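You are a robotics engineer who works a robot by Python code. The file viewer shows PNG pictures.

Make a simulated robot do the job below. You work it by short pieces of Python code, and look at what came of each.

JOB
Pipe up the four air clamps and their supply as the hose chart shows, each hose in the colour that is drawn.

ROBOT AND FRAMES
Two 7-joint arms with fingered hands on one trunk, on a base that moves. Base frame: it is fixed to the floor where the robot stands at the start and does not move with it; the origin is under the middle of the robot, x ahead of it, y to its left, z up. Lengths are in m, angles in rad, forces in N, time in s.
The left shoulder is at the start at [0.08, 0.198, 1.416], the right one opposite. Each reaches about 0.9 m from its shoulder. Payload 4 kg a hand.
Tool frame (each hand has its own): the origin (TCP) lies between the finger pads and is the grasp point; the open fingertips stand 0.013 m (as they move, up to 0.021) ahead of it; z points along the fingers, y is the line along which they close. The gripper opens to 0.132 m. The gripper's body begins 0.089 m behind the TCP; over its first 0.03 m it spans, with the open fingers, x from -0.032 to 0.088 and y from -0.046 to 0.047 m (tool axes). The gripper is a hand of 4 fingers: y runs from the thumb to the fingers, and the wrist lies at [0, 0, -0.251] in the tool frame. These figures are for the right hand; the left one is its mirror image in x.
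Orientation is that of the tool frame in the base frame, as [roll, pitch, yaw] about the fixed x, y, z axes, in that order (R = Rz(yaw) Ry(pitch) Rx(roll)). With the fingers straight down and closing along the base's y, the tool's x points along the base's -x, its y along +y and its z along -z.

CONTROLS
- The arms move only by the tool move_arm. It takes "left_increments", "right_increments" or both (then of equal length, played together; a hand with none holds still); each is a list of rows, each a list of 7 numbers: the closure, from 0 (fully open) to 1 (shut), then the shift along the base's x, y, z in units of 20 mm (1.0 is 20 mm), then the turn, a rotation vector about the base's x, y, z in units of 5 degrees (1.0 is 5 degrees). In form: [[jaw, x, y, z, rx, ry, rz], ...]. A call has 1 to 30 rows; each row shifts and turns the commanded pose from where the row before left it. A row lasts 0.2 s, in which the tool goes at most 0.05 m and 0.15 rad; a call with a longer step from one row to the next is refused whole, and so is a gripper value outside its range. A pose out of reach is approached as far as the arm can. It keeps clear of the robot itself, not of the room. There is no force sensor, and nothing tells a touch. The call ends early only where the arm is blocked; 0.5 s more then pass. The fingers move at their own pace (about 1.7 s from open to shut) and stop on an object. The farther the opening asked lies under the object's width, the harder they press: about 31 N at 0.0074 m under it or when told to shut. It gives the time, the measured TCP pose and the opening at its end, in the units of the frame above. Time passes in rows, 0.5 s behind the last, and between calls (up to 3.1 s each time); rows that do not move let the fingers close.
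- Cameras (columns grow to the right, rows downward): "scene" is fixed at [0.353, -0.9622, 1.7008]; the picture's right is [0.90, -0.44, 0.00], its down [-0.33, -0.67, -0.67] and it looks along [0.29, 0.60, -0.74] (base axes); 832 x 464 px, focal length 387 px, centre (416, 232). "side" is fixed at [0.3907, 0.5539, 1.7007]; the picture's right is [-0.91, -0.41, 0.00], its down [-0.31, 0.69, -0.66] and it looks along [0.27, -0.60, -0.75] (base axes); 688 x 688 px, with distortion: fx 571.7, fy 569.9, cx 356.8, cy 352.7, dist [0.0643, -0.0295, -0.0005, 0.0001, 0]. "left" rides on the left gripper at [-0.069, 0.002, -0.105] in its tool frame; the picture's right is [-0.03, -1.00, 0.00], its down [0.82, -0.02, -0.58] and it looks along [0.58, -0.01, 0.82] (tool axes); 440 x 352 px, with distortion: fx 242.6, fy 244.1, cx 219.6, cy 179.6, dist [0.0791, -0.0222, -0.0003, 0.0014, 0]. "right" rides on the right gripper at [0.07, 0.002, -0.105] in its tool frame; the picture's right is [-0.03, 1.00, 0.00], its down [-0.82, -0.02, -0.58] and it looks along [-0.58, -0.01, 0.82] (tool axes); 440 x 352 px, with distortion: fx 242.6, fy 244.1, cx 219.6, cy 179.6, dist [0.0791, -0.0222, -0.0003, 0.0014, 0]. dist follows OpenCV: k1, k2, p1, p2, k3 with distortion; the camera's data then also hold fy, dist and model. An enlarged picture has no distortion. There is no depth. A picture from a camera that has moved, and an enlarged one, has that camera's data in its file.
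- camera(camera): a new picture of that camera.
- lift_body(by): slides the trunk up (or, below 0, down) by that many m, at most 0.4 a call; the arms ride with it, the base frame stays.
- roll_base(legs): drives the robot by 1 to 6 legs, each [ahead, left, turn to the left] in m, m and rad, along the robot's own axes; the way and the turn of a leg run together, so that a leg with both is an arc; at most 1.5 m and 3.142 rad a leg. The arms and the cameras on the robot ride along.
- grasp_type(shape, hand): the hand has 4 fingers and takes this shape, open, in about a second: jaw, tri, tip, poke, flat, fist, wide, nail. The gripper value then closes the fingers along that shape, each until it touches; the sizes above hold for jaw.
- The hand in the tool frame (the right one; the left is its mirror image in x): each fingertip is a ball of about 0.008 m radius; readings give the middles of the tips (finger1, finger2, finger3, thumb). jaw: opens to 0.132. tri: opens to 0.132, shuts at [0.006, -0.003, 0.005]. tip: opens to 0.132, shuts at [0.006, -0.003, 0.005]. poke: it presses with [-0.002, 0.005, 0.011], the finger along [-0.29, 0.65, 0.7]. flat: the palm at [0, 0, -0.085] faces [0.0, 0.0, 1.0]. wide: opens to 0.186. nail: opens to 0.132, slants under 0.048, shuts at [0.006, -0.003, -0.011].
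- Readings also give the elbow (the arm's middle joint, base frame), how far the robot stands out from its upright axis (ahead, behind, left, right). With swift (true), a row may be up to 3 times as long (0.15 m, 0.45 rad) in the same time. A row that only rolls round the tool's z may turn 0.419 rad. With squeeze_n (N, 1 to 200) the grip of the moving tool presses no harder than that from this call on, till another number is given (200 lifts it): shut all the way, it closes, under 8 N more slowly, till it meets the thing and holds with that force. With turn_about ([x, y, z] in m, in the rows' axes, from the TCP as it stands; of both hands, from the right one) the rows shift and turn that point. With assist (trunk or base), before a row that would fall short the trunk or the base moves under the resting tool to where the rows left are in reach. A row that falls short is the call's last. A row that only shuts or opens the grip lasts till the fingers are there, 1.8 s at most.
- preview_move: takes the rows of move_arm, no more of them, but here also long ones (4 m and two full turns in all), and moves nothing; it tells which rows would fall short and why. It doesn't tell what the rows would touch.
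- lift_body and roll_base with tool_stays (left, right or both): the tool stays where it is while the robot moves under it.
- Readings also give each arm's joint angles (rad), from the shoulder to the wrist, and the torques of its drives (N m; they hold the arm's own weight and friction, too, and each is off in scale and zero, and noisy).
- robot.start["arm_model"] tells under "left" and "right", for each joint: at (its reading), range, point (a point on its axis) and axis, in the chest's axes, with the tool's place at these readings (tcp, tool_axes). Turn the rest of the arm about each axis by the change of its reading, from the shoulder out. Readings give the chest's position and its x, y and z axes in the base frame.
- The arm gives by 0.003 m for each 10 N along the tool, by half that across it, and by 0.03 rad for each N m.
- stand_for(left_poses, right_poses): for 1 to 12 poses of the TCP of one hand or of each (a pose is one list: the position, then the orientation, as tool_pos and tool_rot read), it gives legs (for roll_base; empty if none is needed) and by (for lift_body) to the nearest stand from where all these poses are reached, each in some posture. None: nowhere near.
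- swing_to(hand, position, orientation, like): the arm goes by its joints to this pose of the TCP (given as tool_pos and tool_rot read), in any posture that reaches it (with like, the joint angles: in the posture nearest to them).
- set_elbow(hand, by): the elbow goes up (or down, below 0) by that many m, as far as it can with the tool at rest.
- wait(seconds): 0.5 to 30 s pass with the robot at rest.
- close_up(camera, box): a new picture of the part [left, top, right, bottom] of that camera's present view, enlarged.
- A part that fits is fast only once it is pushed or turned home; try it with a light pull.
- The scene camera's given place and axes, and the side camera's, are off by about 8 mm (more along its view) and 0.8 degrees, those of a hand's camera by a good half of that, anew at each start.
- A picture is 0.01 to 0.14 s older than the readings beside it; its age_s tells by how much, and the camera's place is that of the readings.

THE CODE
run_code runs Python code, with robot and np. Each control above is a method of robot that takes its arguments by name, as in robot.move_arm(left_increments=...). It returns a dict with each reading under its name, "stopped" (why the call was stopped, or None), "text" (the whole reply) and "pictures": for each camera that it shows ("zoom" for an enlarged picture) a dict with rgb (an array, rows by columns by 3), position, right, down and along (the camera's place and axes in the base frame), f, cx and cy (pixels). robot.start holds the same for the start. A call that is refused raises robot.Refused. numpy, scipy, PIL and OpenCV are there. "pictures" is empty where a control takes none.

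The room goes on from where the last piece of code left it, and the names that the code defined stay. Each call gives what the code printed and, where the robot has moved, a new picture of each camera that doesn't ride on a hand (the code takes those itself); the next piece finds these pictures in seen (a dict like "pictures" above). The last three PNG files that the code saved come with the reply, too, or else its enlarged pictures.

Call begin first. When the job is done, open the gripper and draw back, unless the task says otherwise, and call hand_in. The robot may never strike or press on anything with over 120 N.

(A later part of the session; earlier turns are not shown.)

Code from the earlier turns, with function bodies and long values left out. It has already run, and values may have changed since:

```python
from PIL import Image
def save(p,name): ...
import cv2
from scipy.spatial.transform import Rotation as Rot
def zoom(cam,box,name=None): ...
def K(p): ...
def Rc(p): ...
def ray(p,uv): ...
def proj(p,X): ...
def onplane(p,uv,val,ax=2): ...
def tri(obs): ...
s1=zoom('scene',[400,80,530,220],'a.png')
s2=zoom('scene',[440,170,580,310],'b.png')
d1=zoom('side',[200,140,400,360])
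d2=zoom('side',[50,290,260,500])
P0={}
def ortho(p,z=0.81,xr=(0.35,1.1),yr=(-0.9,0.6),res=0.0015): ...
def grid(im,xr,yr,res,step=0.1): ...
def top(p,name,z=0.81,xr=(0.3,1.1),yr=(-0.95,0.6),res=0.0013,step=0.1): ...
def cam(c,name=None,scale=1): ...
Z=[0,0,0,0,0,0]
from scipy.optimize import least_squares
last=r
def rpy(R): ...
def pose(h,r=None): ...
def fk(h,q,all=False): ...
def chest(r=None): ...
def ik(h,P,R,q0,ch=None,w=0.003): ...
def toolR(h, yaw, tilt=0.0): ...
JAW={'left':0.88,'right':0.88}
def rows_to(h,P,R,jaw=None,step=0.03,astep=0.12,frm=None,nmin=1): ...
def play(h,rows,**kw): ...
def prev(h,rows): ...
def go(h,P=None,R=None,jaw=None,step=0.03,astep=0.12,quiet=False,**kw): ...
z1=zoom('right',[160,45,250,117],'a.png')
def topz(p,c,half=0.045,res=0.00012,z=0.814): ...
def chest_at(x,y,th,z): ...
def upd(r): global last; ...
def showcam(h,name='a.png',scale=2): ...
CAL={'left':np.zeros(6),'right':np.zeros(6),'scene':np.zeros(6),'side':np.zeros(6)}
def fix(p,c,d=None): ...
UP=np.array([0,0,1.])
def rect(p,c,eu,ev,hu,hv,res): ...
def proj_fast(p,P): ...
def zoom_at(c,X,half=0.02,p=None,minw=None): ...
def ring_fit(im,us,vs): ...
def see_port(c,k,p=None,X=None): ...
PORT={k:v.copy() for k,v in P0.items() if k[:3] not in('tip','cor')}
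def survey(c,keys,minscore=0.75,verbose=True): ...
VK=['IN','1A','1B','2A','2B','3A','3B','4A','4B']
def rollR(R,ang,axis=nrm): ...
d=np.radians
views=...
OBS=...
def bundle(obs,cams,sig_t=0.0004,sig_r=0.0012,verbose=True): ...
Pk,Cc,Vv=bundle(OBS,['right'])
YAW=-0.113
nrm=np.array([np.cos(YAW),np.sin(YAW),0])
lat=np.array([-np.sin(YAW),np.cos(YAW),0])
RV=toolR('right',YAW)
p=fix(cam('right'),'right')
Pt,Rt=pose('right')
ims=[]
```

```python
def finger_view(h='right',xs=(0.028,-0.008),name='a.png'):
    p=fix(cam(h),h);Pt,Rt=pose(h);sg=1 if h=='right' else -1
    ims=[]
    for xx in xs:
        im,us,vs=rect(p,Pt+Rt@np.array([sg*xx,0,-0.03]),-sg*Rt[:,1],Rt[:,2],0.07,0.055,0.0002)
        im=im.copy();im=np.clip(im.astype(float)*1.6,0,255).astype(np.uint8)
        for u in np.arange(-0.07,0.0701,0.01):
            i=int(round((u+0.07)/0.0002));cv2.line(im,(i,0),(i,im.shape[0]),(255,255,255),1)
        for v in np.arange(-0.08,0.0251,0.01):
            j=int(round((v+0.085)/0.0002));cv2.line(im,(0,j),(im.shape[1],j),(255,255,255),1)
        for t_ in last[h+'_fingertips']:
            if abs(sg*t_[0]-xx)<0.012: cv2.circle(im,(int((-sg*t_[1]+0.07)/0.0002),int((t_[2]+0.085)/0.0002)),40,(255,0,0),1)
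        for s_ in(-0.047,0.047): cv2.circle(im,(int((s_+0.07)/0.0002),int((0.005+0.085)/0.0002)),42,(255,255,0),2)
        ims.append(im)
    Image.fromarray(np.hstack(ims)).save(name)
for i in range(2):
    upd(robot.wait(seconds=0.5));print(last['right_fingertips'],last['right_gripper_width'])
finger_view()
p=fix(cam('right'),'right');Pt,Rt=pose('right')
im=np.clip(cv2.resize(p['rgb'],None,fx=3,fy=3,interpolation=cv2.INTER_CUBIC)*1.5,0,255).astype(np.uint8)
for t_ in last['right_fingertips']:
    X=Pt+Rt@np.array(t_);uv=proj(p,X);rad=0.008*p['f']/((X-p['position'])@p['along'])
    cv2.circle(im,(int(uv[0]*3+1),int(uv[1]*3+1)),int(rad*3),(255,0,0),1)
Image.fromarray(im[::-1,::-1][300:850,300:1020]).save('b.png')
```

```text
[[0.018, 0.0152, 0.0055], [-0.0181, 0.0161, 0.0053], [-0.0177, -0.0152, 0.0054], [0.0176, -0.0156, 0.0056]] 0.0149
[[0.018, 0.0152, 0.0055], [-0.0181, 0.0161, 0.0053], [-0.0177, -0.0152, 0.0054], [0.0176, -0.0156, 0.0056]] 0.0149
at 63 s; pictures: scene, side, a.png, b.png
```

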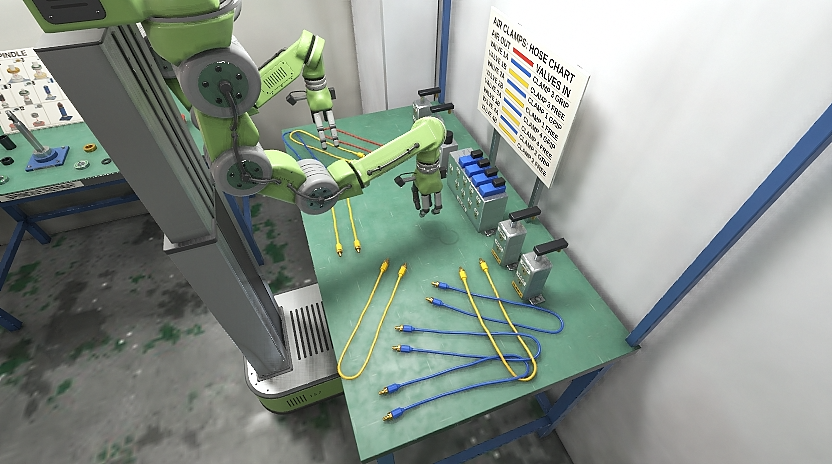

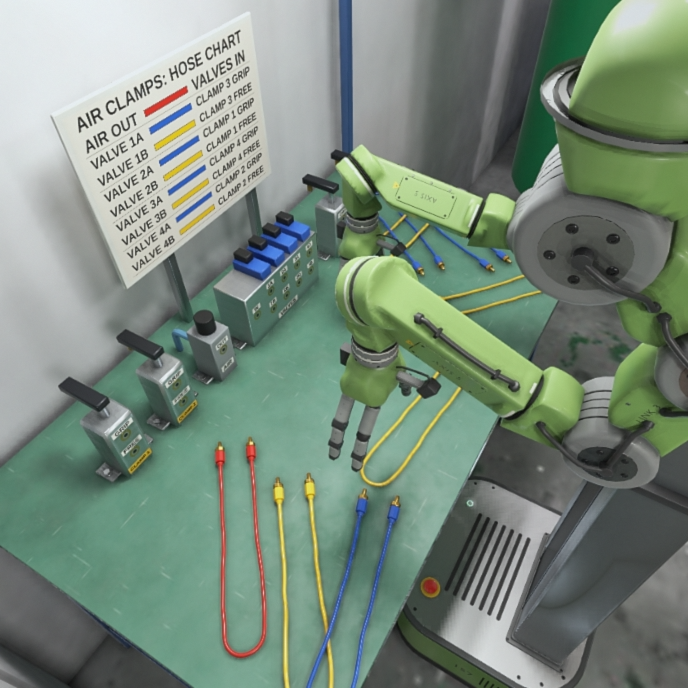

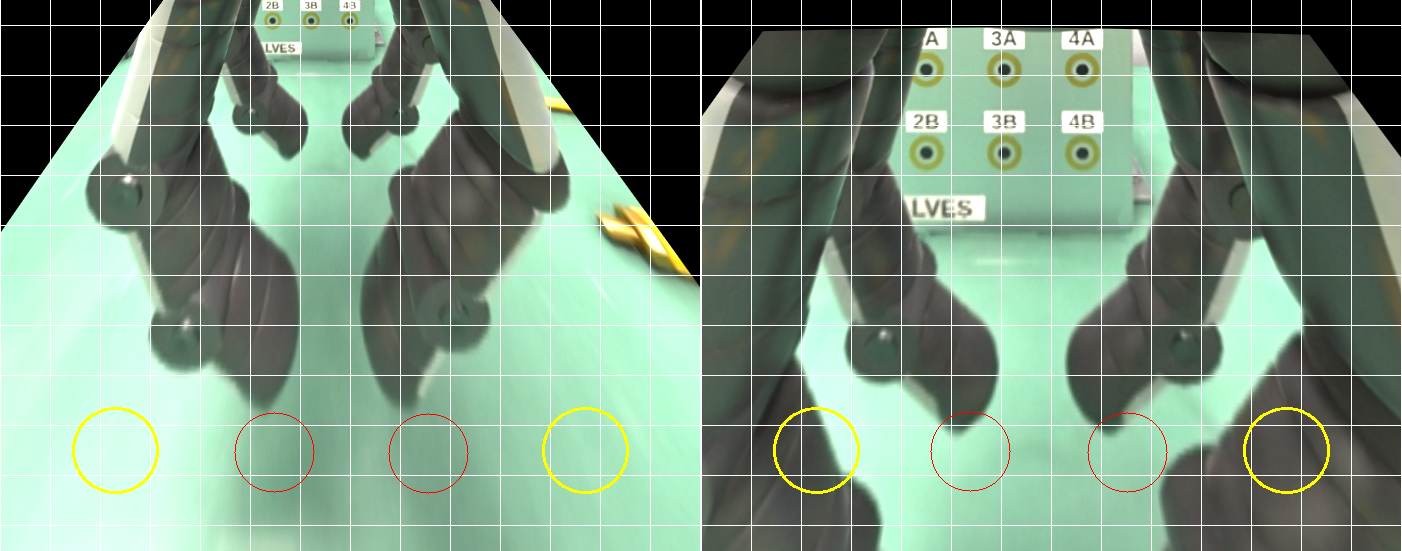

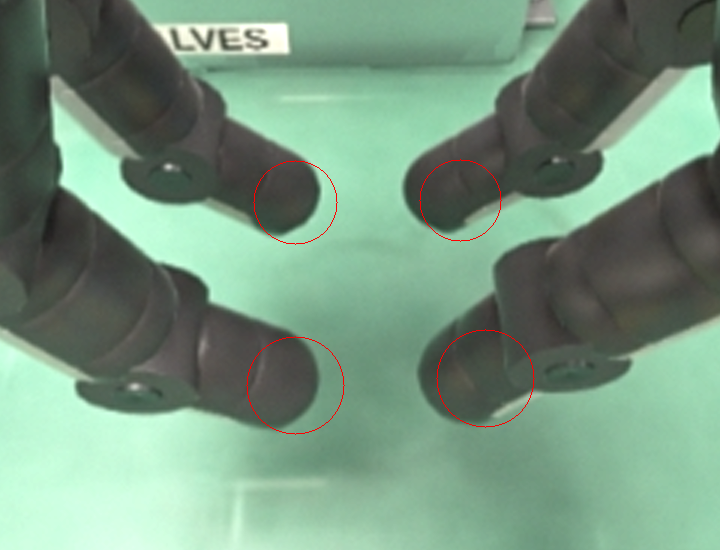

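```python
def tipshots(h,jaws=(0.88,0.6,0.3)):
    out=[]
    for jw in jaws:
        play(h,[[jw]+Z]);upd(robot.wait(seconds=1.0))
        p=cam(h);Pt,Rt=pose(h)
        for t_ in last[h+'_fingertips']:
            X=Pt+Rt@np.array(t_);z=zoom_at(h,X,0.018,p)
            out.append(dict(z=z,X=X,t=np.array(t_),Rt=Rt,Pt=Pt))
    return out
def tipshow(TS,h,d=None,name='a.png'):
    ims=[]
    for o in TS:
        z=fix(o['z'],h,d);X=o['X'];v=X-z['position'];v/=np.linalg.norm(v)
        eu=-np.array(z['right']);eu=eu-v*(eu@v);eu/=np.linalg.norm(eu);ev=np.cross(v,eu)
        im,us,vs=rect(z,X,eu,ev,0.016,0.016,0.0001)
        im=np.clip(im*1.5,0,255).astype(np.uint8).copy();cv2.circle(im,(160,160),80,(255,0,0),1)
        ims.append(im)
    Image.fromarray(np.vstack([np.hstack(ims[i:i+4]) for i in range(0,len(ims),4)])).save(name)
TS=tipshots('right')
tipshow(TS,'right',None,'a.png')
```

```text
at 68 s; pictures: scene, side, a.png
```

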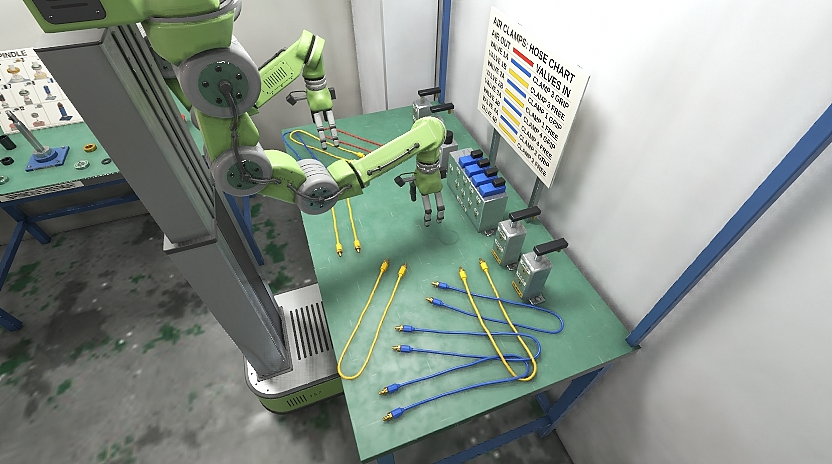

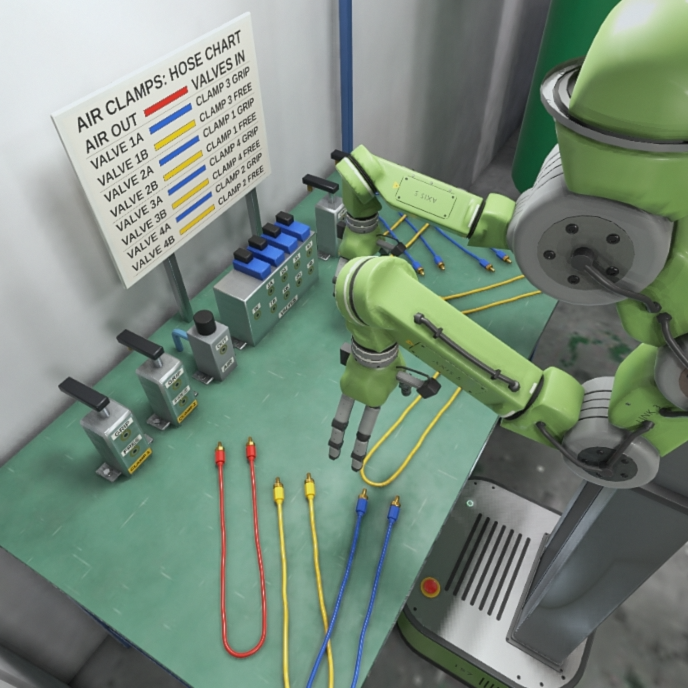

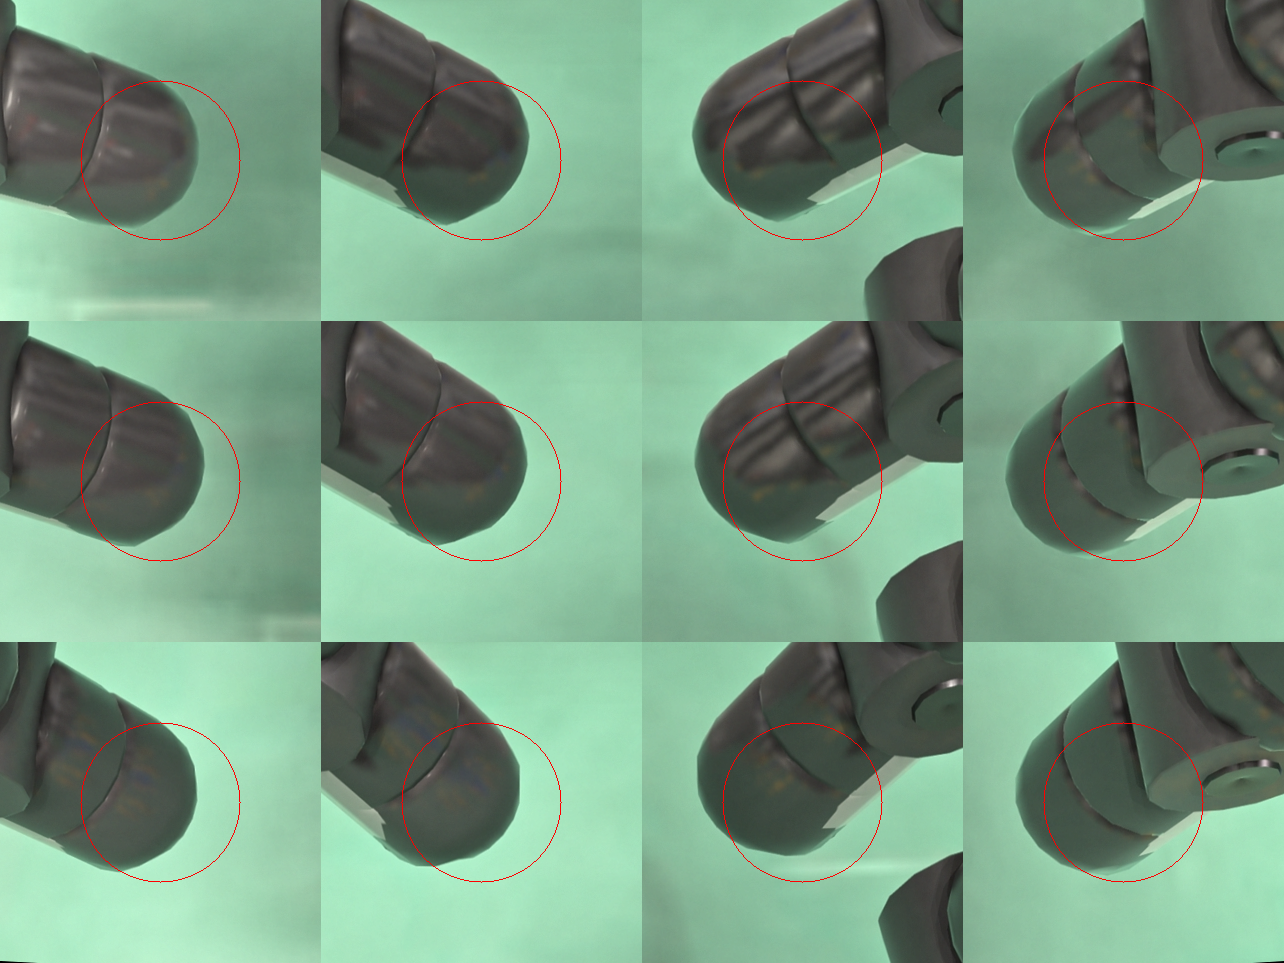

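```python
CALW={'right':Cc['right'].copy()}
CAL['right']=np.array([-0.8,3.9,2.5,-6.9,4.1,0.9])/1000
Pk2,_,Vv2=bundle(OBS,[],sig_t=0.001,sig_r=0.002)
for v in Vv2: print(v,Vv2[v]*1000)
tipshow(TS,'right',None,'a.png')
```

```text
rms 0.11556671136661019
1A [ 0.9014 -0.1611  0.9   ] [1.0782 0.4533 0.5193]
1B [ 0.9014 -0.1611  0.8499] [1.0848 0.4593 0.7092]
2A [ 0.8959 -0.2079  0.9   ] [1.0313 0.3749 0.5108]
2B [ 0.896  -0.2079  0.8499] [1.0429 0.3804 0.6982]
3A [ 0.8905 -0.2547  0.9   ] [1.0036 0.4156 0.5087]
3B [ 0.8906 -0.2547  0.8499] [1.0166 0.4214 0.6957]
4A [ 0.8852 -0.3014  0.9   ] [0.9958 0.5496 0.5132]
4B [ 0.8853 -0.3015  0.8499] [1.0035 0.5569 0.7011]
IN [ 0.9056 -0.1119  0.8756] [20.7355 20.2074  7.9448]
view rms [0.4835 0.6271 1.2288 0.3914 0.4285 0.6423]
('right', 42.0) [ 0.7237  0.9334  1.6371 -0.2932 -0.0178  0.8913]
('right', 43.4) [ 0.2664 -0.0603 -0.2754 -0.0742 -0.4712 -0.6468]
('right', 45.4) [ 0.8525  0.476   1.2117  0.6348 -0.5612  0.2317]
('right', 48.3) [ 0.2072 -0.0442 -0.6009  0.0697 -0.563   0.0875]
('right', 50.3) [-0.6153  0.0408 -1.4979  0.0966  0.6707  0.035 ]
('right', 52.1) [ 0.1195  0.4719 -1.1334  0.5443 -0.2436 -0.0555]
('right', 53.9) [ 0.3145  0.7554 -1.2138  0.3622 -0.3956  1.0466]
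('right', 56.0) [ 0.4192 -0.8378  2.0006 -0.6138 -0.254  -0.2459]
('right', 57.8) [-0.2691 -0.9687  0.026  -0.2564 -0.2605 -1.1309]
at 68 s; pictures: a.png
```

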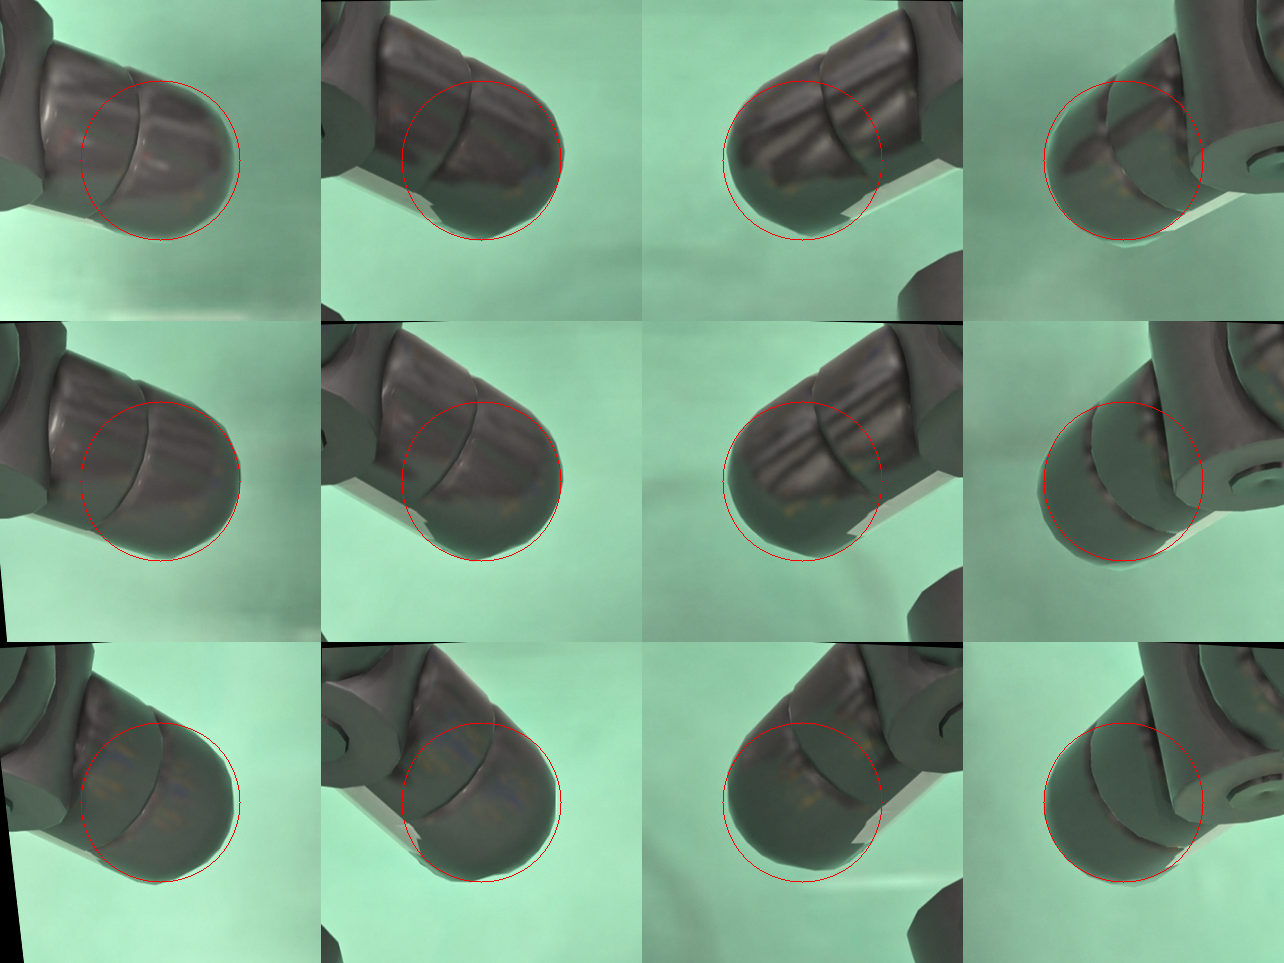

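```python
for k in VK[1:]: PORT[k]=Pk2[k].copy()
# carry the other ports over from the fixed cameras by a rigid fit
A=np.array([P0[k][:2] for k in VK[1:]]);B=np.array([PORT[k][:2] for k in VK[1:]])
R2=Rot.from_euler('z',-0.008).as_matrix()[:2,:2]
def f2w(xy): return (np.array(xy)-A.mean(0))@R2.T+B.mean(0)
for k in PORT:
    if k not in VK[1:]:
        PORT[k]=np.r_[f2w(P0[k][:2]),0.9 if k[-1]=='G' else 0.85 if k[-1]=='F' else 0.875]
for k in PORT: print(k,PORT[k],(PORT[k]-PORT['3B'])@nrm,(PORT[k]-PORT['3B'])@lat)
def fwd(yaw): return np.array([np.cos(yaw),np.sin(yaw),0])
yaw=d(82)
go('right',np.array([0.75,-0.38,0.92]),toolR('right',d(40)),jaw=0.6)
go('right',np.array([0.755,-0.465,0.875]),toolR('right',yaw))
p=showcam('right')
X=np.array([0.76,-0.445,0.808])
z=zoom_at('right',X,0.03,p);Image.fromarray(z['rgb'][::-1,::-1]).resize((880,704),Image.LANCZOS).save('b.png')
```

```text
C1G [0.9455 0.2363 0.9   ] -0.000849062449835111 0.4940382864438461
C1F [0.9464 0.2354 0.85  ] 0.00017854690955423303 0.49324144837762984
C2G [0.9325 0.1159 0.9   ] -0.00015457810332606902 0.3729703245331976
C2F [0.9333 0.1156 0.85  ] 0.000698505065580308 0.3727536291675691
OUT [ 0.9193 -0.0037  0.875 ] 0.0001795405928450888 0.25263420870814
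IN [ 0.9071 -0.1102  0.875 ] 8.141041040337907e-05 0.14540346148832278
1A [ 0.9014 -0.1611  0.9   ] 0.00014005998899519528 0.0942237077275964
1B [ 0.9014 -0.1611  0.8499] 0.00019363912407002905 0.0942335779178902
2A [ 0.8959 -0.2079  0.9   ] 2.7890224401957336e-06 0.047104628192062965
2B [ 0.896  -0.2079  0.8499] 9.112659902883959e-05 0.04710291946215913
3A [ 0.8905 -0.2547  0.9   ] -6.561950413968034e-05 1.012913310186169e-05
3B [ 0.8906 -0.2547  0.8499] 0.0 0.0
4A [ 0.8852 -0.3014  0.9   ] -0.00014081638821466749 -0.04708277995802845
4B [ 0.8853 -0.3015  0.8499] -4.282345713679299e-05 -0.04710759462845606
C3G [ 0.869  -0.4424  0.9   ] -0.00025934774289961416 -0.18898342701623988
C3F [ 0.8689 -0.443   0.85  ] -0.00030492808652096893 -0.18958195269900782
C4G [ 0.8551 -0.5619  0.9   ] -0.0006300787391414299 -0.30922701512078704
C4F [ 0.8551 -0.5624  0.85  ] -0.0006214766161070107 -0.3097361144865865
right at [ 0.7507 -0.3802  0.9175] err [ 0.7 -0.2 -2.5] rot err [ 0.4071  0.1915 -0.0877] q [0.124, -0.105, 0.846, 1.035, 2.354, 2.227, -0.143]
right at [ 0.7552 -0.4634  0.8746] err [ 0.2  1.6 -0.4] rot err [-0.0022 -0.4388  0.4251] q [0.298, 0.03, 0.75, 0.841, 2.498, 1.972, -0.916]
at 72 s; pictures: scene, side, a.png, b.png
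```

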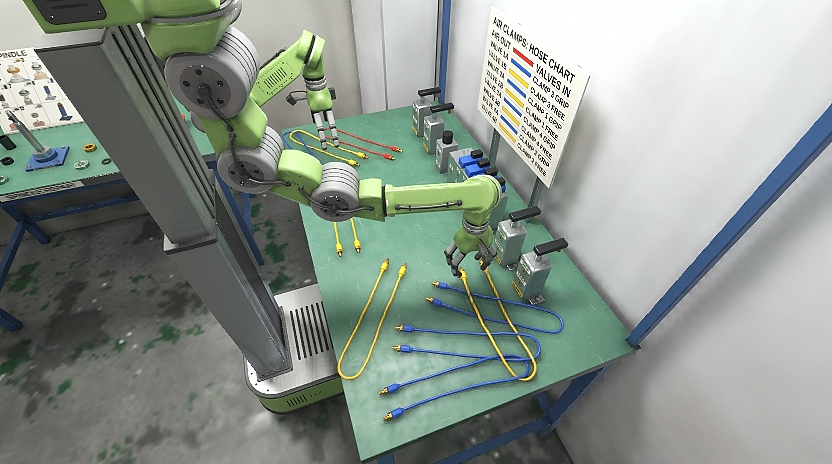

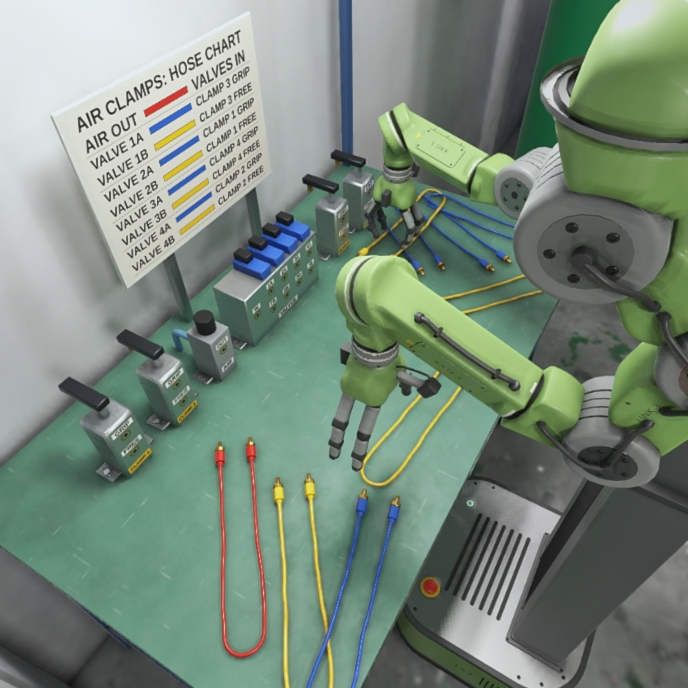

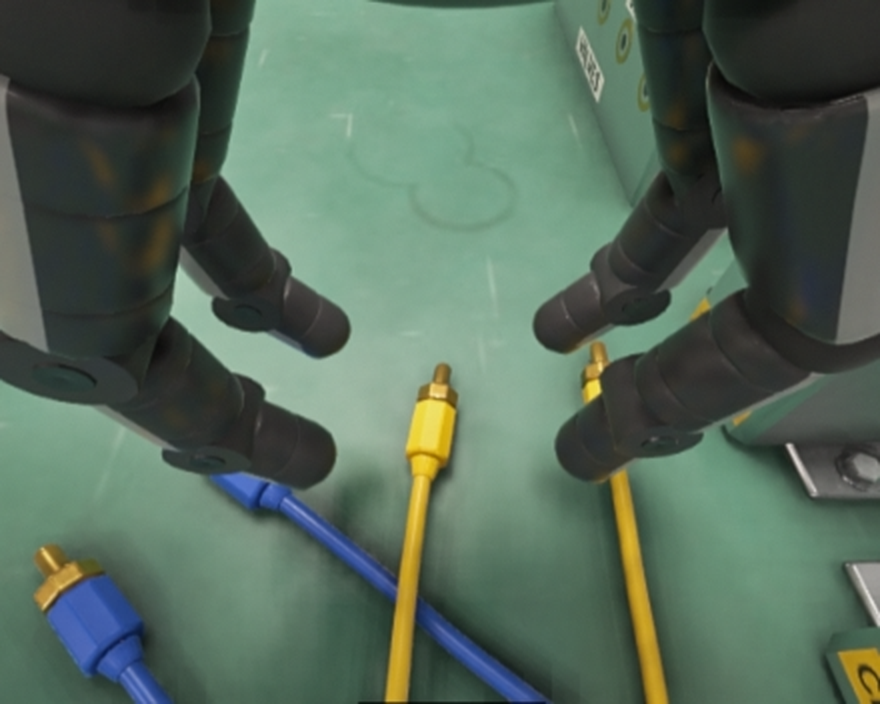

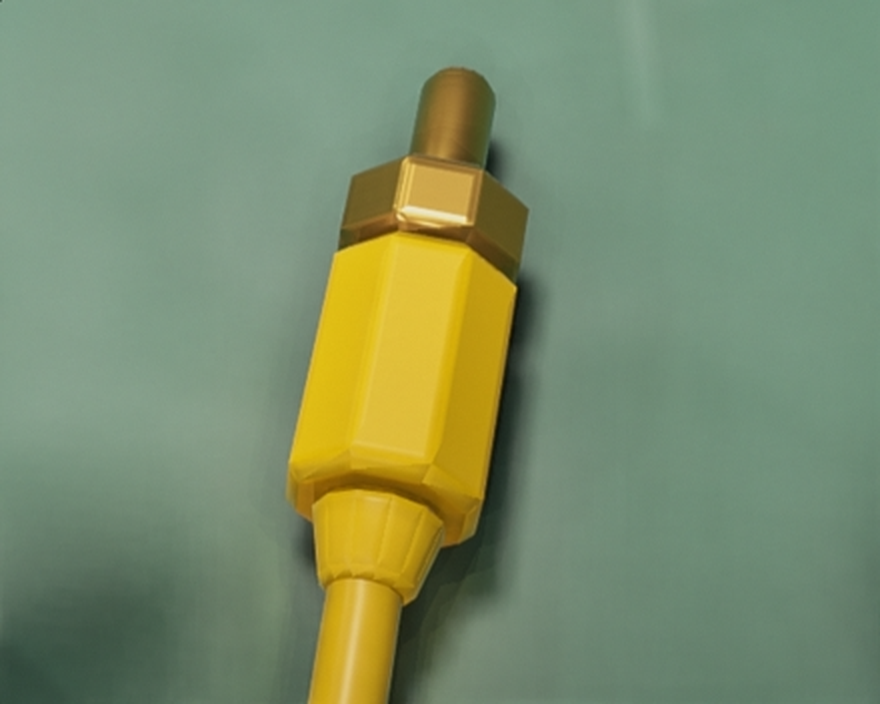

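```python
z1f=fix(z1,'right')
tip=onplane(z1f,(42,150),0.808);back=onplane(z1f,(322,152),0.808)
ax=(tip-back)/np.linalg.norm(tip-back);side=np.cross(UP,ax)
im,us,vs=rect(z1f,tip-ax*0.026,-ax,side,0.030,0.013,0.00005)
im=np.clip(im*1.5,0,255).astype(np.uint8).copy()
for s in np.arange(0,0.056,0.002):
    i=int(round((s-0.026+0.030)/0.00005));cv2.line(im,(i,0),(i,25),(255,255,255),1)
    ov=im.copy();cv2.line(ov,(i,0),(i,520),(255,255,255),1);im=cv2.addWeighted(ov,0.25,im,0.75,0)
    cv2.putText(im,'%d'%round(s*1000),(i-8,40),0,0.45,(255,255,255),1)
for s in np.arange(-0.012,0.0121,0.002):
    j=int(round((s+0.013)/0.00005));ov=im.copy();cv2.line(ov,(0,j),(1200,j),(255,255,255),1);im=cv2.addWeighted(ov,0.25,im,0.75,0)
    cv2.putText(im,'%d'%round(s*1000),(2,j+4),0,0.45,(255,255,255),1)
Image.fromarray(im).save('a.png')
print(tip,back,z1f['position'])
```

```text
[ 0.4701 -0.2358  0.808 ] [ 0.4789 -0.1929  0.808 ] [ 0.4375 -0.188   1.0062]
at 72 s; pictures: a.png
```

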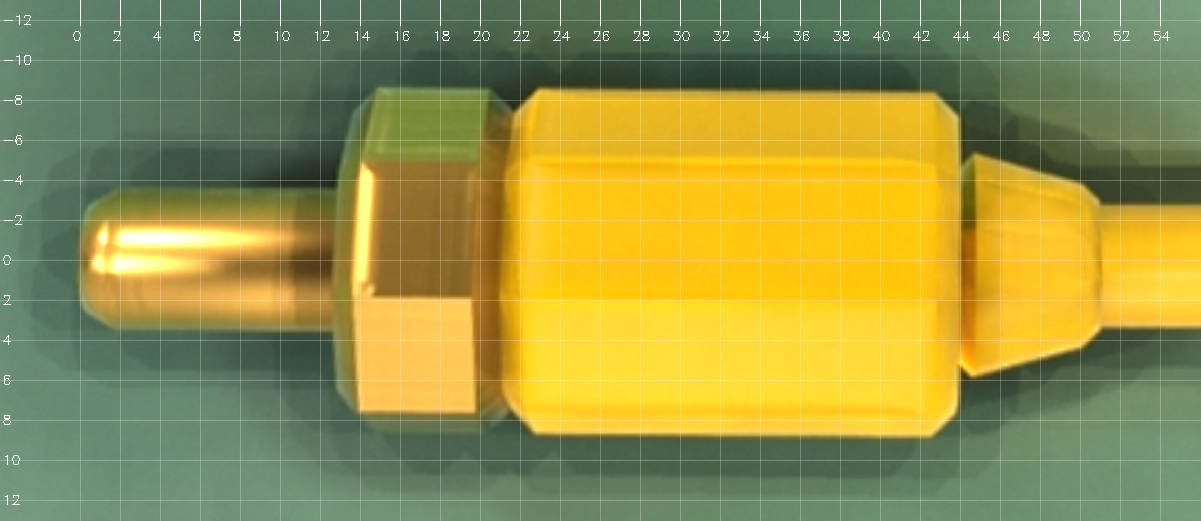

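```python
def pk(X):
    X=np.r_[f2w(X[:2]),X[2]-0.0062];return np.array([(X-PORT['3B'])@nrm,(X-PORT['3B'])@lat,X[2]])
for nm,o in {'C3 handle front top -y':[(s2,(425,152)),(d1,(465,137))],'C3 handle front top +y':[(s2,(415,142)),(d1,(449,149))],
  'C3 body top corner -y':[(s2,(410,219)),(d1,(495,187))],'block top corner -y':[(s2,(329,103)),(d1,(392,286))],
  'valve4 front top -y':[(s2,(331,68)),(d1,(373,267))],'cap 4 front top -y':[(s2,(366,43)),(d1,(323,235))],'air knob top':[(s1,(358,176)),(d2,(496,90))]}.items():
    X,e=tri(o);print(nm,pk(X),np.round(e,4))
Pl,Rl=pose('left')
za=zoom_at('side',Pl+np.array([0,0,0.1]),0.13);zb=zoom_at('scene',Pl+np.array([0,0,0.1]),0.13)
Pr,Rr=pose('right')
im,us,vs=rect(za,Pl+Rl@np.array([0,0,-0.11]),Rl[:,0],Rl[:,2],0.11,0.14,0.0004)
im=im.copy()
for u in np.arange(-0.1,0.101,0.02):
    i=int(round((u+0.11)/0.0004));cv2.line(im,(i,0),(i,700),(255,255,255),1);cv2.putText(im,'%d'%round(u*1000),(i+2,12),0,0.4,(255,0,0),1)
for v in np.arange(-0.24,0.021,0.02):
    j=int(round((v+0.25)/0.0004));cv2.line(im,(0,j),(550,j),(255,255,255),1);cv2.putText(im,'%d'%round(v*1000),(2,j-2),0,0.4,(255,0,0),1)
Image.fromarray(im).save('a.png')
im,us,vs=rect(zb,Pl+Rl@np.array([0,0,-0.11]),Rl[:,0],Rl[:,2],0.11,0.14,0.0004)
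im=im.copy()
for u in np.arange(-0.1,0.101,0.02):
    i=int(round((u+0.11)/0.0004));cv2.line(im,(i,0),(i,700),(255,255,255),1);cv2.putText(im,'%d'%round(u*1000),(i+2,12),0,0.4,(255,0,0),1)
for v in np.arange(-0.24,0.021,0.02):
    j=int(round((v+0.25)/0.0004));cv2.line(im,(0,j),(550,j),(255,255,255),1);cv2.putText(im,'%d'%round(v*1000),(2,j-2),0,0.4,(255,0,0),1)
Image.fromarray(im).save('b.png')
```

```text
C3 handle front top -y [ 0.0142 -0.1939  0.9832] [0.0012 0.0012]
C3 handle front top +y [ 0.0164 -0.1782  0.9802] [0.0029 0.0029]
C3 body top corner -y [ 0.001  -0.2145  0.9333] [0.0028 0.0028]
block top corner -y [ 0.     -0.075   0.9356] [0.0029 0.0029]
valve4 front top -y [ 0.0049 -0.0598  0.9603] [0.0017 0.0017]
cap 4 front top -y [ 0.0395 -0.055   0.9753] [0.003 0.003]
air knob top [0.029  0.2544 0.9478] [0.003 0.003]
at 72 s; pictures: a.png, b.png
```

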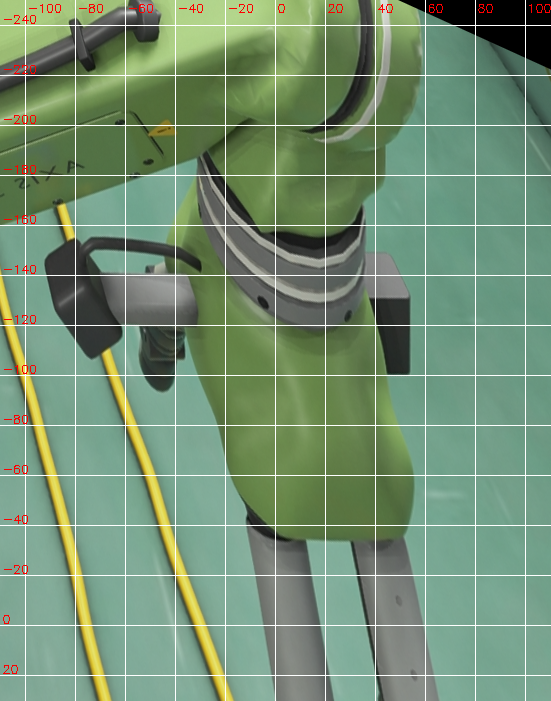

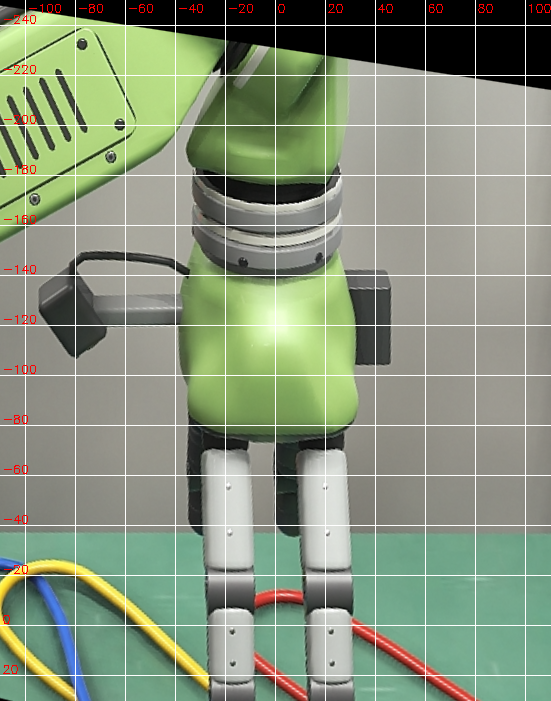

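```python
from scipy.spatial import ConvexHull
from scipy.ndimage import distance_transform_edt,map_coordinates
def ringpts(s,r,n,ph=0):
    a=ph+np.arange(n)*2*np.pi/n
    return np.c_[np.full(n,-s),r*np.cos(a),r*np.sin(a)]/1000
c8=1/np.cos(np.pi/8)
PARTS=[np.vstack([ringpts(0,1.9,20),ringpts(0.55,2.95,20),ringpts(1.9,3.5,20),ringpts(14.5,3.5,20)]),
 np.vstack([ringpts(13.8,7*c8,8,np.pi/8),ringpts(14.8,8*c8,8,np.pi/8),ringpts(20.6,8*c8,8,np.pi/8),ringpts(21.7,7*c8,8,np.pi/8)]),
 np.vstack([ringpts(21.7,6.8*c8,8,np.pi/8),ringpts(23,8*c8,8,np.pi/8),ringpts(42.7,8*c8,8,np.pi/8),ringpts(44,6.8*c8,8,np.pi/8)]),
 np.vstack([ringpts(44,5.5,12),ringpts(50.2,4.1,12),ringpts(51,3.2,12)]),
 np.vstack([ringpts(50,3,12),ringpts(75,3,12)])]
def plugR(yaw,pitch=0,roll=0): return Rot.from_euler('xyz',[roll,-pitch,yaw]).as_matrix()
def sil_points(zf,T,R,nparts=4,sp=3.0):
    hs=[]
    for P in PARTS:
        X=T+P@R.T;uv=proj_fast(zf,X);H=ConvexHull(uv);hs.append((P,uv,H))
    out=[];ids=[];nrs=[]
    for i,(P,uv,H) in enumerate(hs[:nparts]):
        v=H.vertices
        for a,b in zip(v,np.roll(v,-1)):
            e=uv[b]-uv[a];L=np.linalg.norm(e);n=max(1,int(round(L/sp)));t=(np.arange(n)+.5)/n
            q=uv[a]+t[:,None]*e;Q=P[a]+t[:,None]*(P[b]-P[a]);keep=np.ones(n,bool)
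            for j,(_,_,H2) in enumerate(hs):
                if j!=i: keep&=(q@H2.equations[:,:2].T+H2.equations[:,2]).max(1)>1.0
            out.append(Q[keep]);ids+=[i]*keep.sum();nrs+=[np.array([e[1],-e[0]])/max(L,1e-9)]*keep.sum()
    return np.vstack(out),np.array(ids),np.array(nrs)
def plugmask(rgb,col):
    f=cv2.GaussianBlur(rgb,(0,0),0.7).astype(float)+2
    r_,g_,b_=f[...,0],f[...,1],f[...,2]
    m=(b_/np.maximum(r_,g_)<0.60)&(r_/g_>0.62)&(np.maximum(r_,g_)>28)
    m|=(r_>g_*1.04)&(r_>b_*1.2)&(r_>90)
    if col=='blue': m|=(b_>g_*1.25)&(b_>45)
    m=cv2.morphologyEx(m.astype(np.uint8),cv2.MORPH_CLOSE,np.ones((3,3),np.uint8))
    m=cv2.morphologyEx(m,cv2.MORPH_OPEN,np.ones((3,3),np.uint8))
    n,lab,st,_=cv2.connectedComponentsWithStats(1-m,connectivity=4)
    for i in range(1,n):
        if st[i,4]<600: m[lab==i]=1
    return m
def sdf(m): return distance_transform_edt(1-m)-distance_transform_edt(m)+np.where(m>0,0.5,-0.5)
def draw_fit(zf,T,R,m=None,scale=2,Q=None):
    im=cv2.resize(np.clip(zf['rgb']*1.2,0,255).astype(np.uint8),None,fx=scale,fy=scale,interpolation=cv2.INTER_CUBIC)
    if Q is None: Q,_,_=sil_points(zf,T,R)
    for u in proj_fast(zf,T+Q@R.T): cv2.circle(im,(int((u[0]+.5)*scale),int((u[1]+.5)*scale)),1,(255,0,255),-1)
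    return im[::-1,::-1]
def coarse(zf,m,T0,yaw0,z,rad=0.03,dy=25):
    res=0.0005;mm=dict(zf);mm['rgb']=(m*255).astype(np.uint8)
    best=None
    s_=np.arange(-60,61)*res
    U,V=np.meshgrid(s_,s_);sb=0.025-U
    w=np.where(sb<0,0,np.where(sb<0.014,0.0035,np.where(sb<0.044,0.0083,np.where(sb<0.051,0.0048,0.003))))
    ker=((abs(V)<w)*1.0-((abs(V)>=w)&(abs(V)<0.012))*0.8).astype(np.float32)
    for a in np.radians(np.arange(-dy,dy+1,4)):
        f_=fwd(yaw0+a);l_=np.cross(UP,f_);c=np.r_[T0[:2],z]-0.025*fwd(yaw0)
        im,us,vs=rect(mm,c,f_,l_,rad+0.03,rad+0.03,res)
        sc=cv2.matchTemplate((im/255.).astype(np.float32),ker,cv2.TM_CCORR)
        j,i=np.unravel_index(sc.argmax(),sc.shape)
        if best is None or sc.max()>best[0]: best=(sc.max(),c+f_*(us[i+60]+0.025)+l_*vs[j+60],yaw0+a)
    return best[1],best[2]
def fit_table(c,T0,yaw0,col,z=0.808,rad=0.015,dy=20,name='a.png',freez=False,half=None):
    zz=zoom_at(c,np.r_[T0[:2],z]-0.025*fwd(yaw0),half or 0.025+rad*0.7);zf=fix(zz,c);m=plugmask(zf['rgb'],col);D=sdf(m)
    T,yw=coarse(zf,m,T0,yaw0,z,rad,dy)
    x=np.r_[T,yw,0,0]
    for it in range(3):
        Q,ids,_=sil_points(zf,x[:3],plugR(*x[3:]))
        def f(x):
            uv=proj_fast(zf,x[:3]+Q@plugR(*x[3:]).T)
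            zc=x[2]-0.03*np.sin(x[4])
            return np.r_[map_coordinates(D,[uv[:,1],uv[:,0]],order=1,mode='nearest'),(zc-z)/(0.01 if freez else 0.00002),x[4]/(0.05 if freez else 0.002),x[5]/0.05]
        s=least_squares(f,x,x_scale=[1e-3]*3+[0.03]*3,loss='cauchy',f_scale=2.0 if it==0 else 1.0,diff_step=None);x=s.x
    e=np.median(abs(s.fun[:-3]))
    if name: Image.fromarray(draw_fit(zf,x[:3],plugR(*x[3:]))).save(name)
    print('plug tip',x[:3],'yaw/pitch/roll',np.degrees(x[3:]),'med px %.2f'%e,'inl %.2f'%np.mean(abs(s.fun[:-3])<2))
    return x
x=fit_table('right',np.array([0.766,-0.42]),d(82),'yellow',name='a.png')
x2=fit_table('right',x[:2],x[3],'yellow',name='b.png',freez=True,rad=0.005)
```

```text
plug tip [ 0.7667 -0.4174  0.8056] yaw/pitch/roll [71.9312 -4.6797 -1.3084] med px 0.63 inl 0.91
plug tip [ 0.7667 -0.4176  0.8061] yaw/pitch/roll [71.9593 -4.8688  0.0967] med px 0.52 inl 0.87
at 72 s; pictures: a.png, b.png
```

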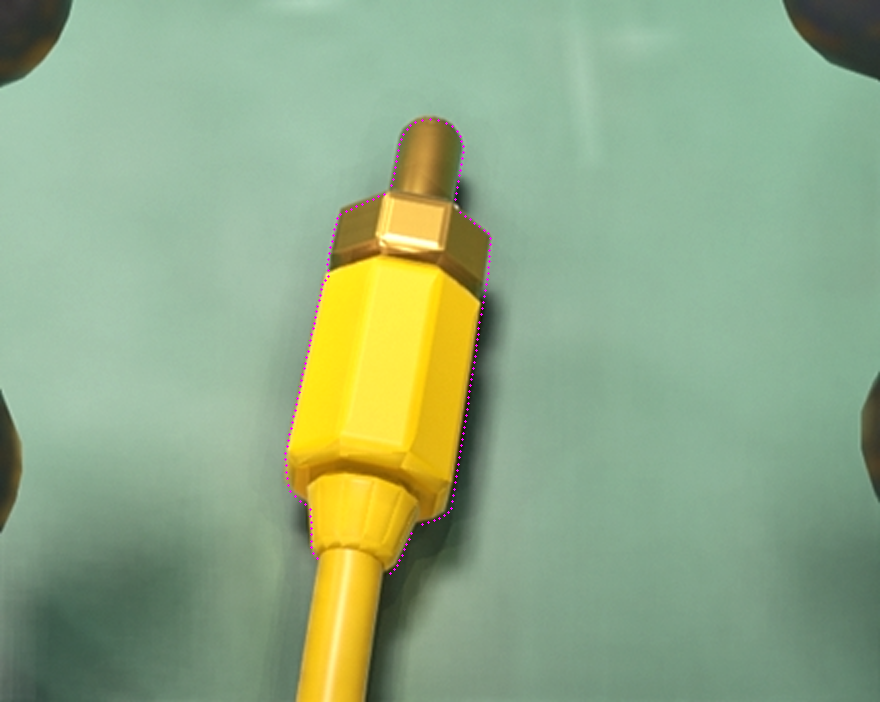

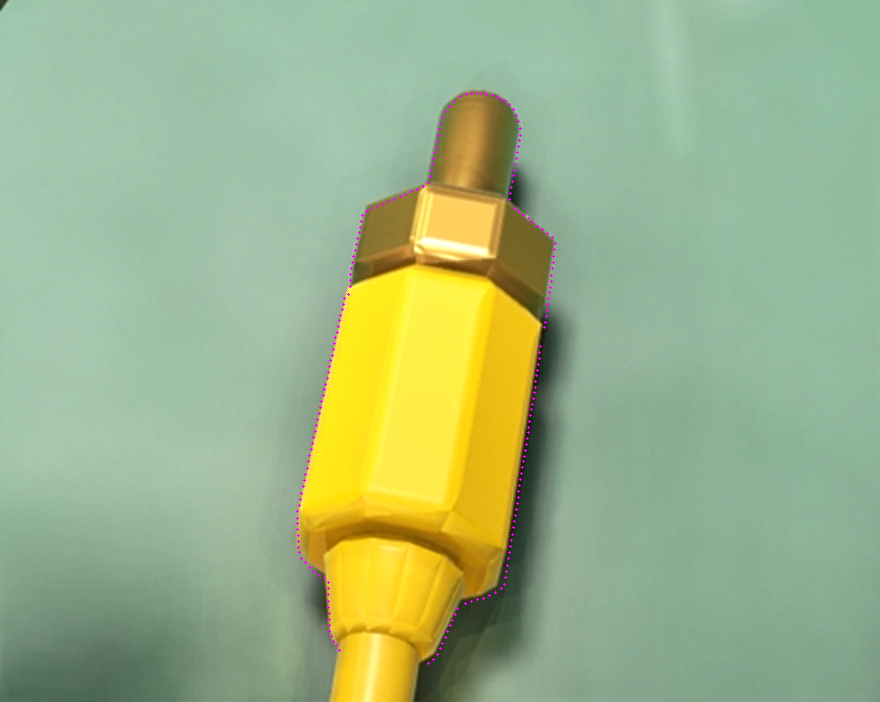

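```python
yaw=x[3];T=np.r_[x[:2],0.808];f_=fwd(yaw)
PV=[]
def pv():
    upd(robot.wait(seconds=0.5))
    PV.append(zoom_at('right',T-0.027*f_,0.027))
pv()
go('right',T+f_*0.035+UP*0.045,toolR('right',yaw));pv()
go('right',T-f_*0.055+UP*0.03,toolR('right',yaw));pv()
Image.fromarray(np.hstack([cv2.resize(z['rgb'],(440,352))[::-1,::-1] for z in PV])).save('a.png')
def mkparts(g):
    s1,s2,s3,s4,rp,af=g
    return [np.vstack([ringpts(0,rp-1.6,20),ringpts(0.55,rp-0.55,20),ringpts(1.9,rp,20),ringpts(s1+.7,rp,20)]),
 np.vstack([ringpts(s1,(af-1)*c8,8,np.pi/8),ringpts(s1+1,af*c8,8,np.pi/8),ringpts(s2-1.1,af*c8,8,np.pi/8),ringpts(s2,(af-1)*c8,8,np.pi/8)]),
 np.vstack([ringpts(s2,(af-1.2)*c8,8,np.pi/8),ringpts(s2+1.3,af*c8,8,np.pi/8),ringpts(s3-1.3,af*c8,8,np.pi/8),ringpts(s3,(af-1.2)*c8,8,np.pi/8)]),
 np.vstack([ringpts(s3,5.5,12),ringpts(s4-.8,4.1,12),ringpts(s4,3.2,12)]),
 np.vstack([ringpts(s4-1,3,12),ringpts(75,3,12)])]
def fitpose(zf,D,x,prior,iters=3,nparts=4,use=None):
    for it in range(iters):
        Q,ids,_=sil_points(zf,x[:3],plugR(*x[3:]),nparts)
        if use is not None: Q=Q[use(Q,x)]
        fs=2.0 if it==0 else 1.0
        def f(x):
            uv=proj_fast(zf,x[:3]+Q@plugR(*x[3:]).T)
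            r=map_coordinates(D,[uv[:,1],uv[:,0]],order=1,mode='nearest')
            return np.r_[np.sign(r)*fs*np.sqrt(np.log1p((r/fs)**2)),prior(x)]
        s=least_squares(f,x,x_scale=[1e-3]*3+[0.03]*3,max_nfev=30);x=s.x
    r=s.fun[:len(Q)]
    return x,r,Q
for z in PV:
    zf=fix(z,'right');D=sdf(plugmask(zf['rgb'],'yellow'))
    xx,r,Q=fitpose(zf,D,np.r_[T,yaw,0,0],lambda x:np.r_[x[5]/0.05])
    print(xx[:3],np.degrees(xx[3:]),np.median(abs(r)),np.mean(r))
```

```text
right at [ 0.778  -0.3845  0.8539] err [ 0.4178 -0.4111  0.9   ] rot err [-0.4617  0.2471 -0.106 ] q [0.112, 0.066, 0.654, 0.857, 2.513, 1.922, -0.518]
right at [ 0.7487 -0.469   0.8365] err [-0.9679  0.6506 -1.5   ] rot err [ 0.1365  0.2321 -0.2201] q [0.312, 0.091, 0.616, 0.822, 2.555, 1.855, -0.686]
[ 0.7669 -0.4179  0.806 ] [71.9499 -4.9326  0.3603] 0.5735162818206119 0.19123845066183878
[ 0.7651 -0.4201  0.8013] [71.4693 -2.8407  9.1053] 0.8443914306063378 -0.39476168665724315
[ 0.7638 -0.4188  0.8056] [72.3498 -4.4302  4.0122] 0.46263928869563314 0.1863443474181739
at 76 s; pictures: scene, side, a.png
```

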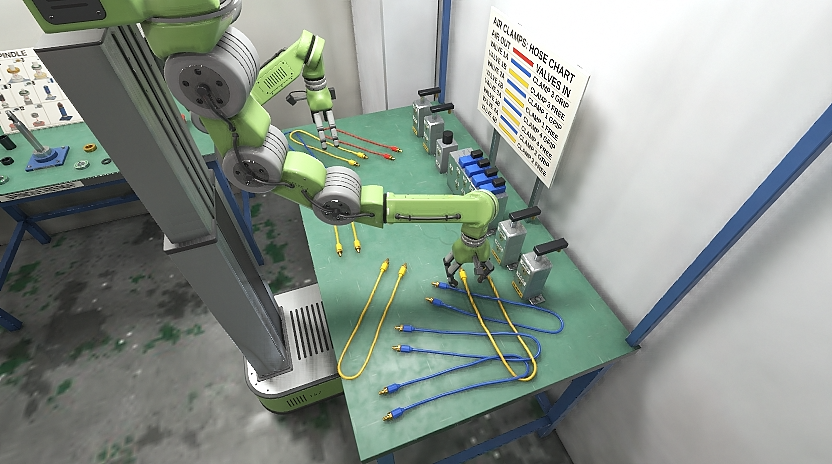

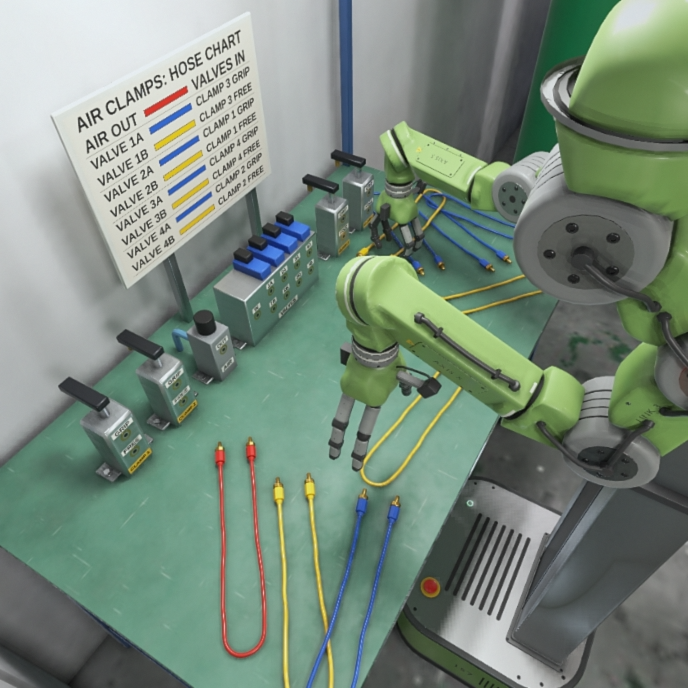

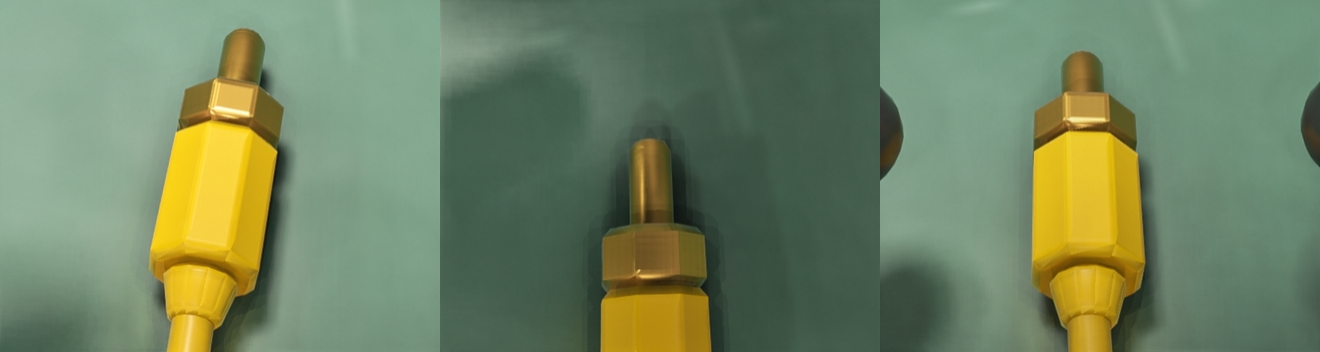

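```python
def settle(h,P,R,tol=0.0006,n=3,jaw=None):
    for i in range(n):
        p,Rm=pose(h)
        if np.linalg.norm(p-P)<tol and np.linalg.norm(Rot.from_matrix(Rm@R.T).as_rotvec())<0.006: break
        go(h,P,R,jaw,quiet=True)
    p,Rm=pose(h);print(h,'settled err',(p-P)*1000,np.degrees(Rot.from_matrix(Rm@R.T).as_rotvec()))
T=xx[:3];yaw=xx[3];f_=fwd(yaw)
play('right',[[0.77]+Z])
G=T-0.054*f_;G[2]=0.822
go('right',G,toolR('right',yaw),step=0.006)
upd(robot.wait(seconds=0.5))
z=zoom_at('right',T-0.027*f_,0.03);zf=fix(z,'right');D=sdf(plugmask(zf['rgb'],'yellow'))
xx,r,Q=fitpose(zf,D,xx,lambda x:np.r_[x[5]/0.05]);print(xx[:3],np.degrees(xx[3:]),np.median(abs(r)))
Image.fromarray(draw_fit(zf,xx[:3],plugR(*xx[3:]))).save('b.png')
showcam('right');print(last['right_fingertips'],last['right_joint torques'])
```

```text
right at [ 0.7485 -0.4686  0.8239] err [1.108  1.6205 1.9   ] rot err [ 0.3207 -0.3168  0.3345] q [0.318, 0.106, 0.576, 0.808, 2.588, 1.794, -0.681]
[ 0.7652 -0.419   0.8067] [71.9719 -4.2762  4.646 ] 0.5118345972187109
[[0.0181, 0.0229, 0.0048], [-0.0181, 0.0231, 0.0058], [-0.0183, -0.0229, 0.0047], [0.0188, -0.0228, 0.0053]] [0.61, 12.57, 12.1, 6.8, 0.01, 0.2, 0.16]
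at 79 s; pictures: scene, side, b.png, a.png
```

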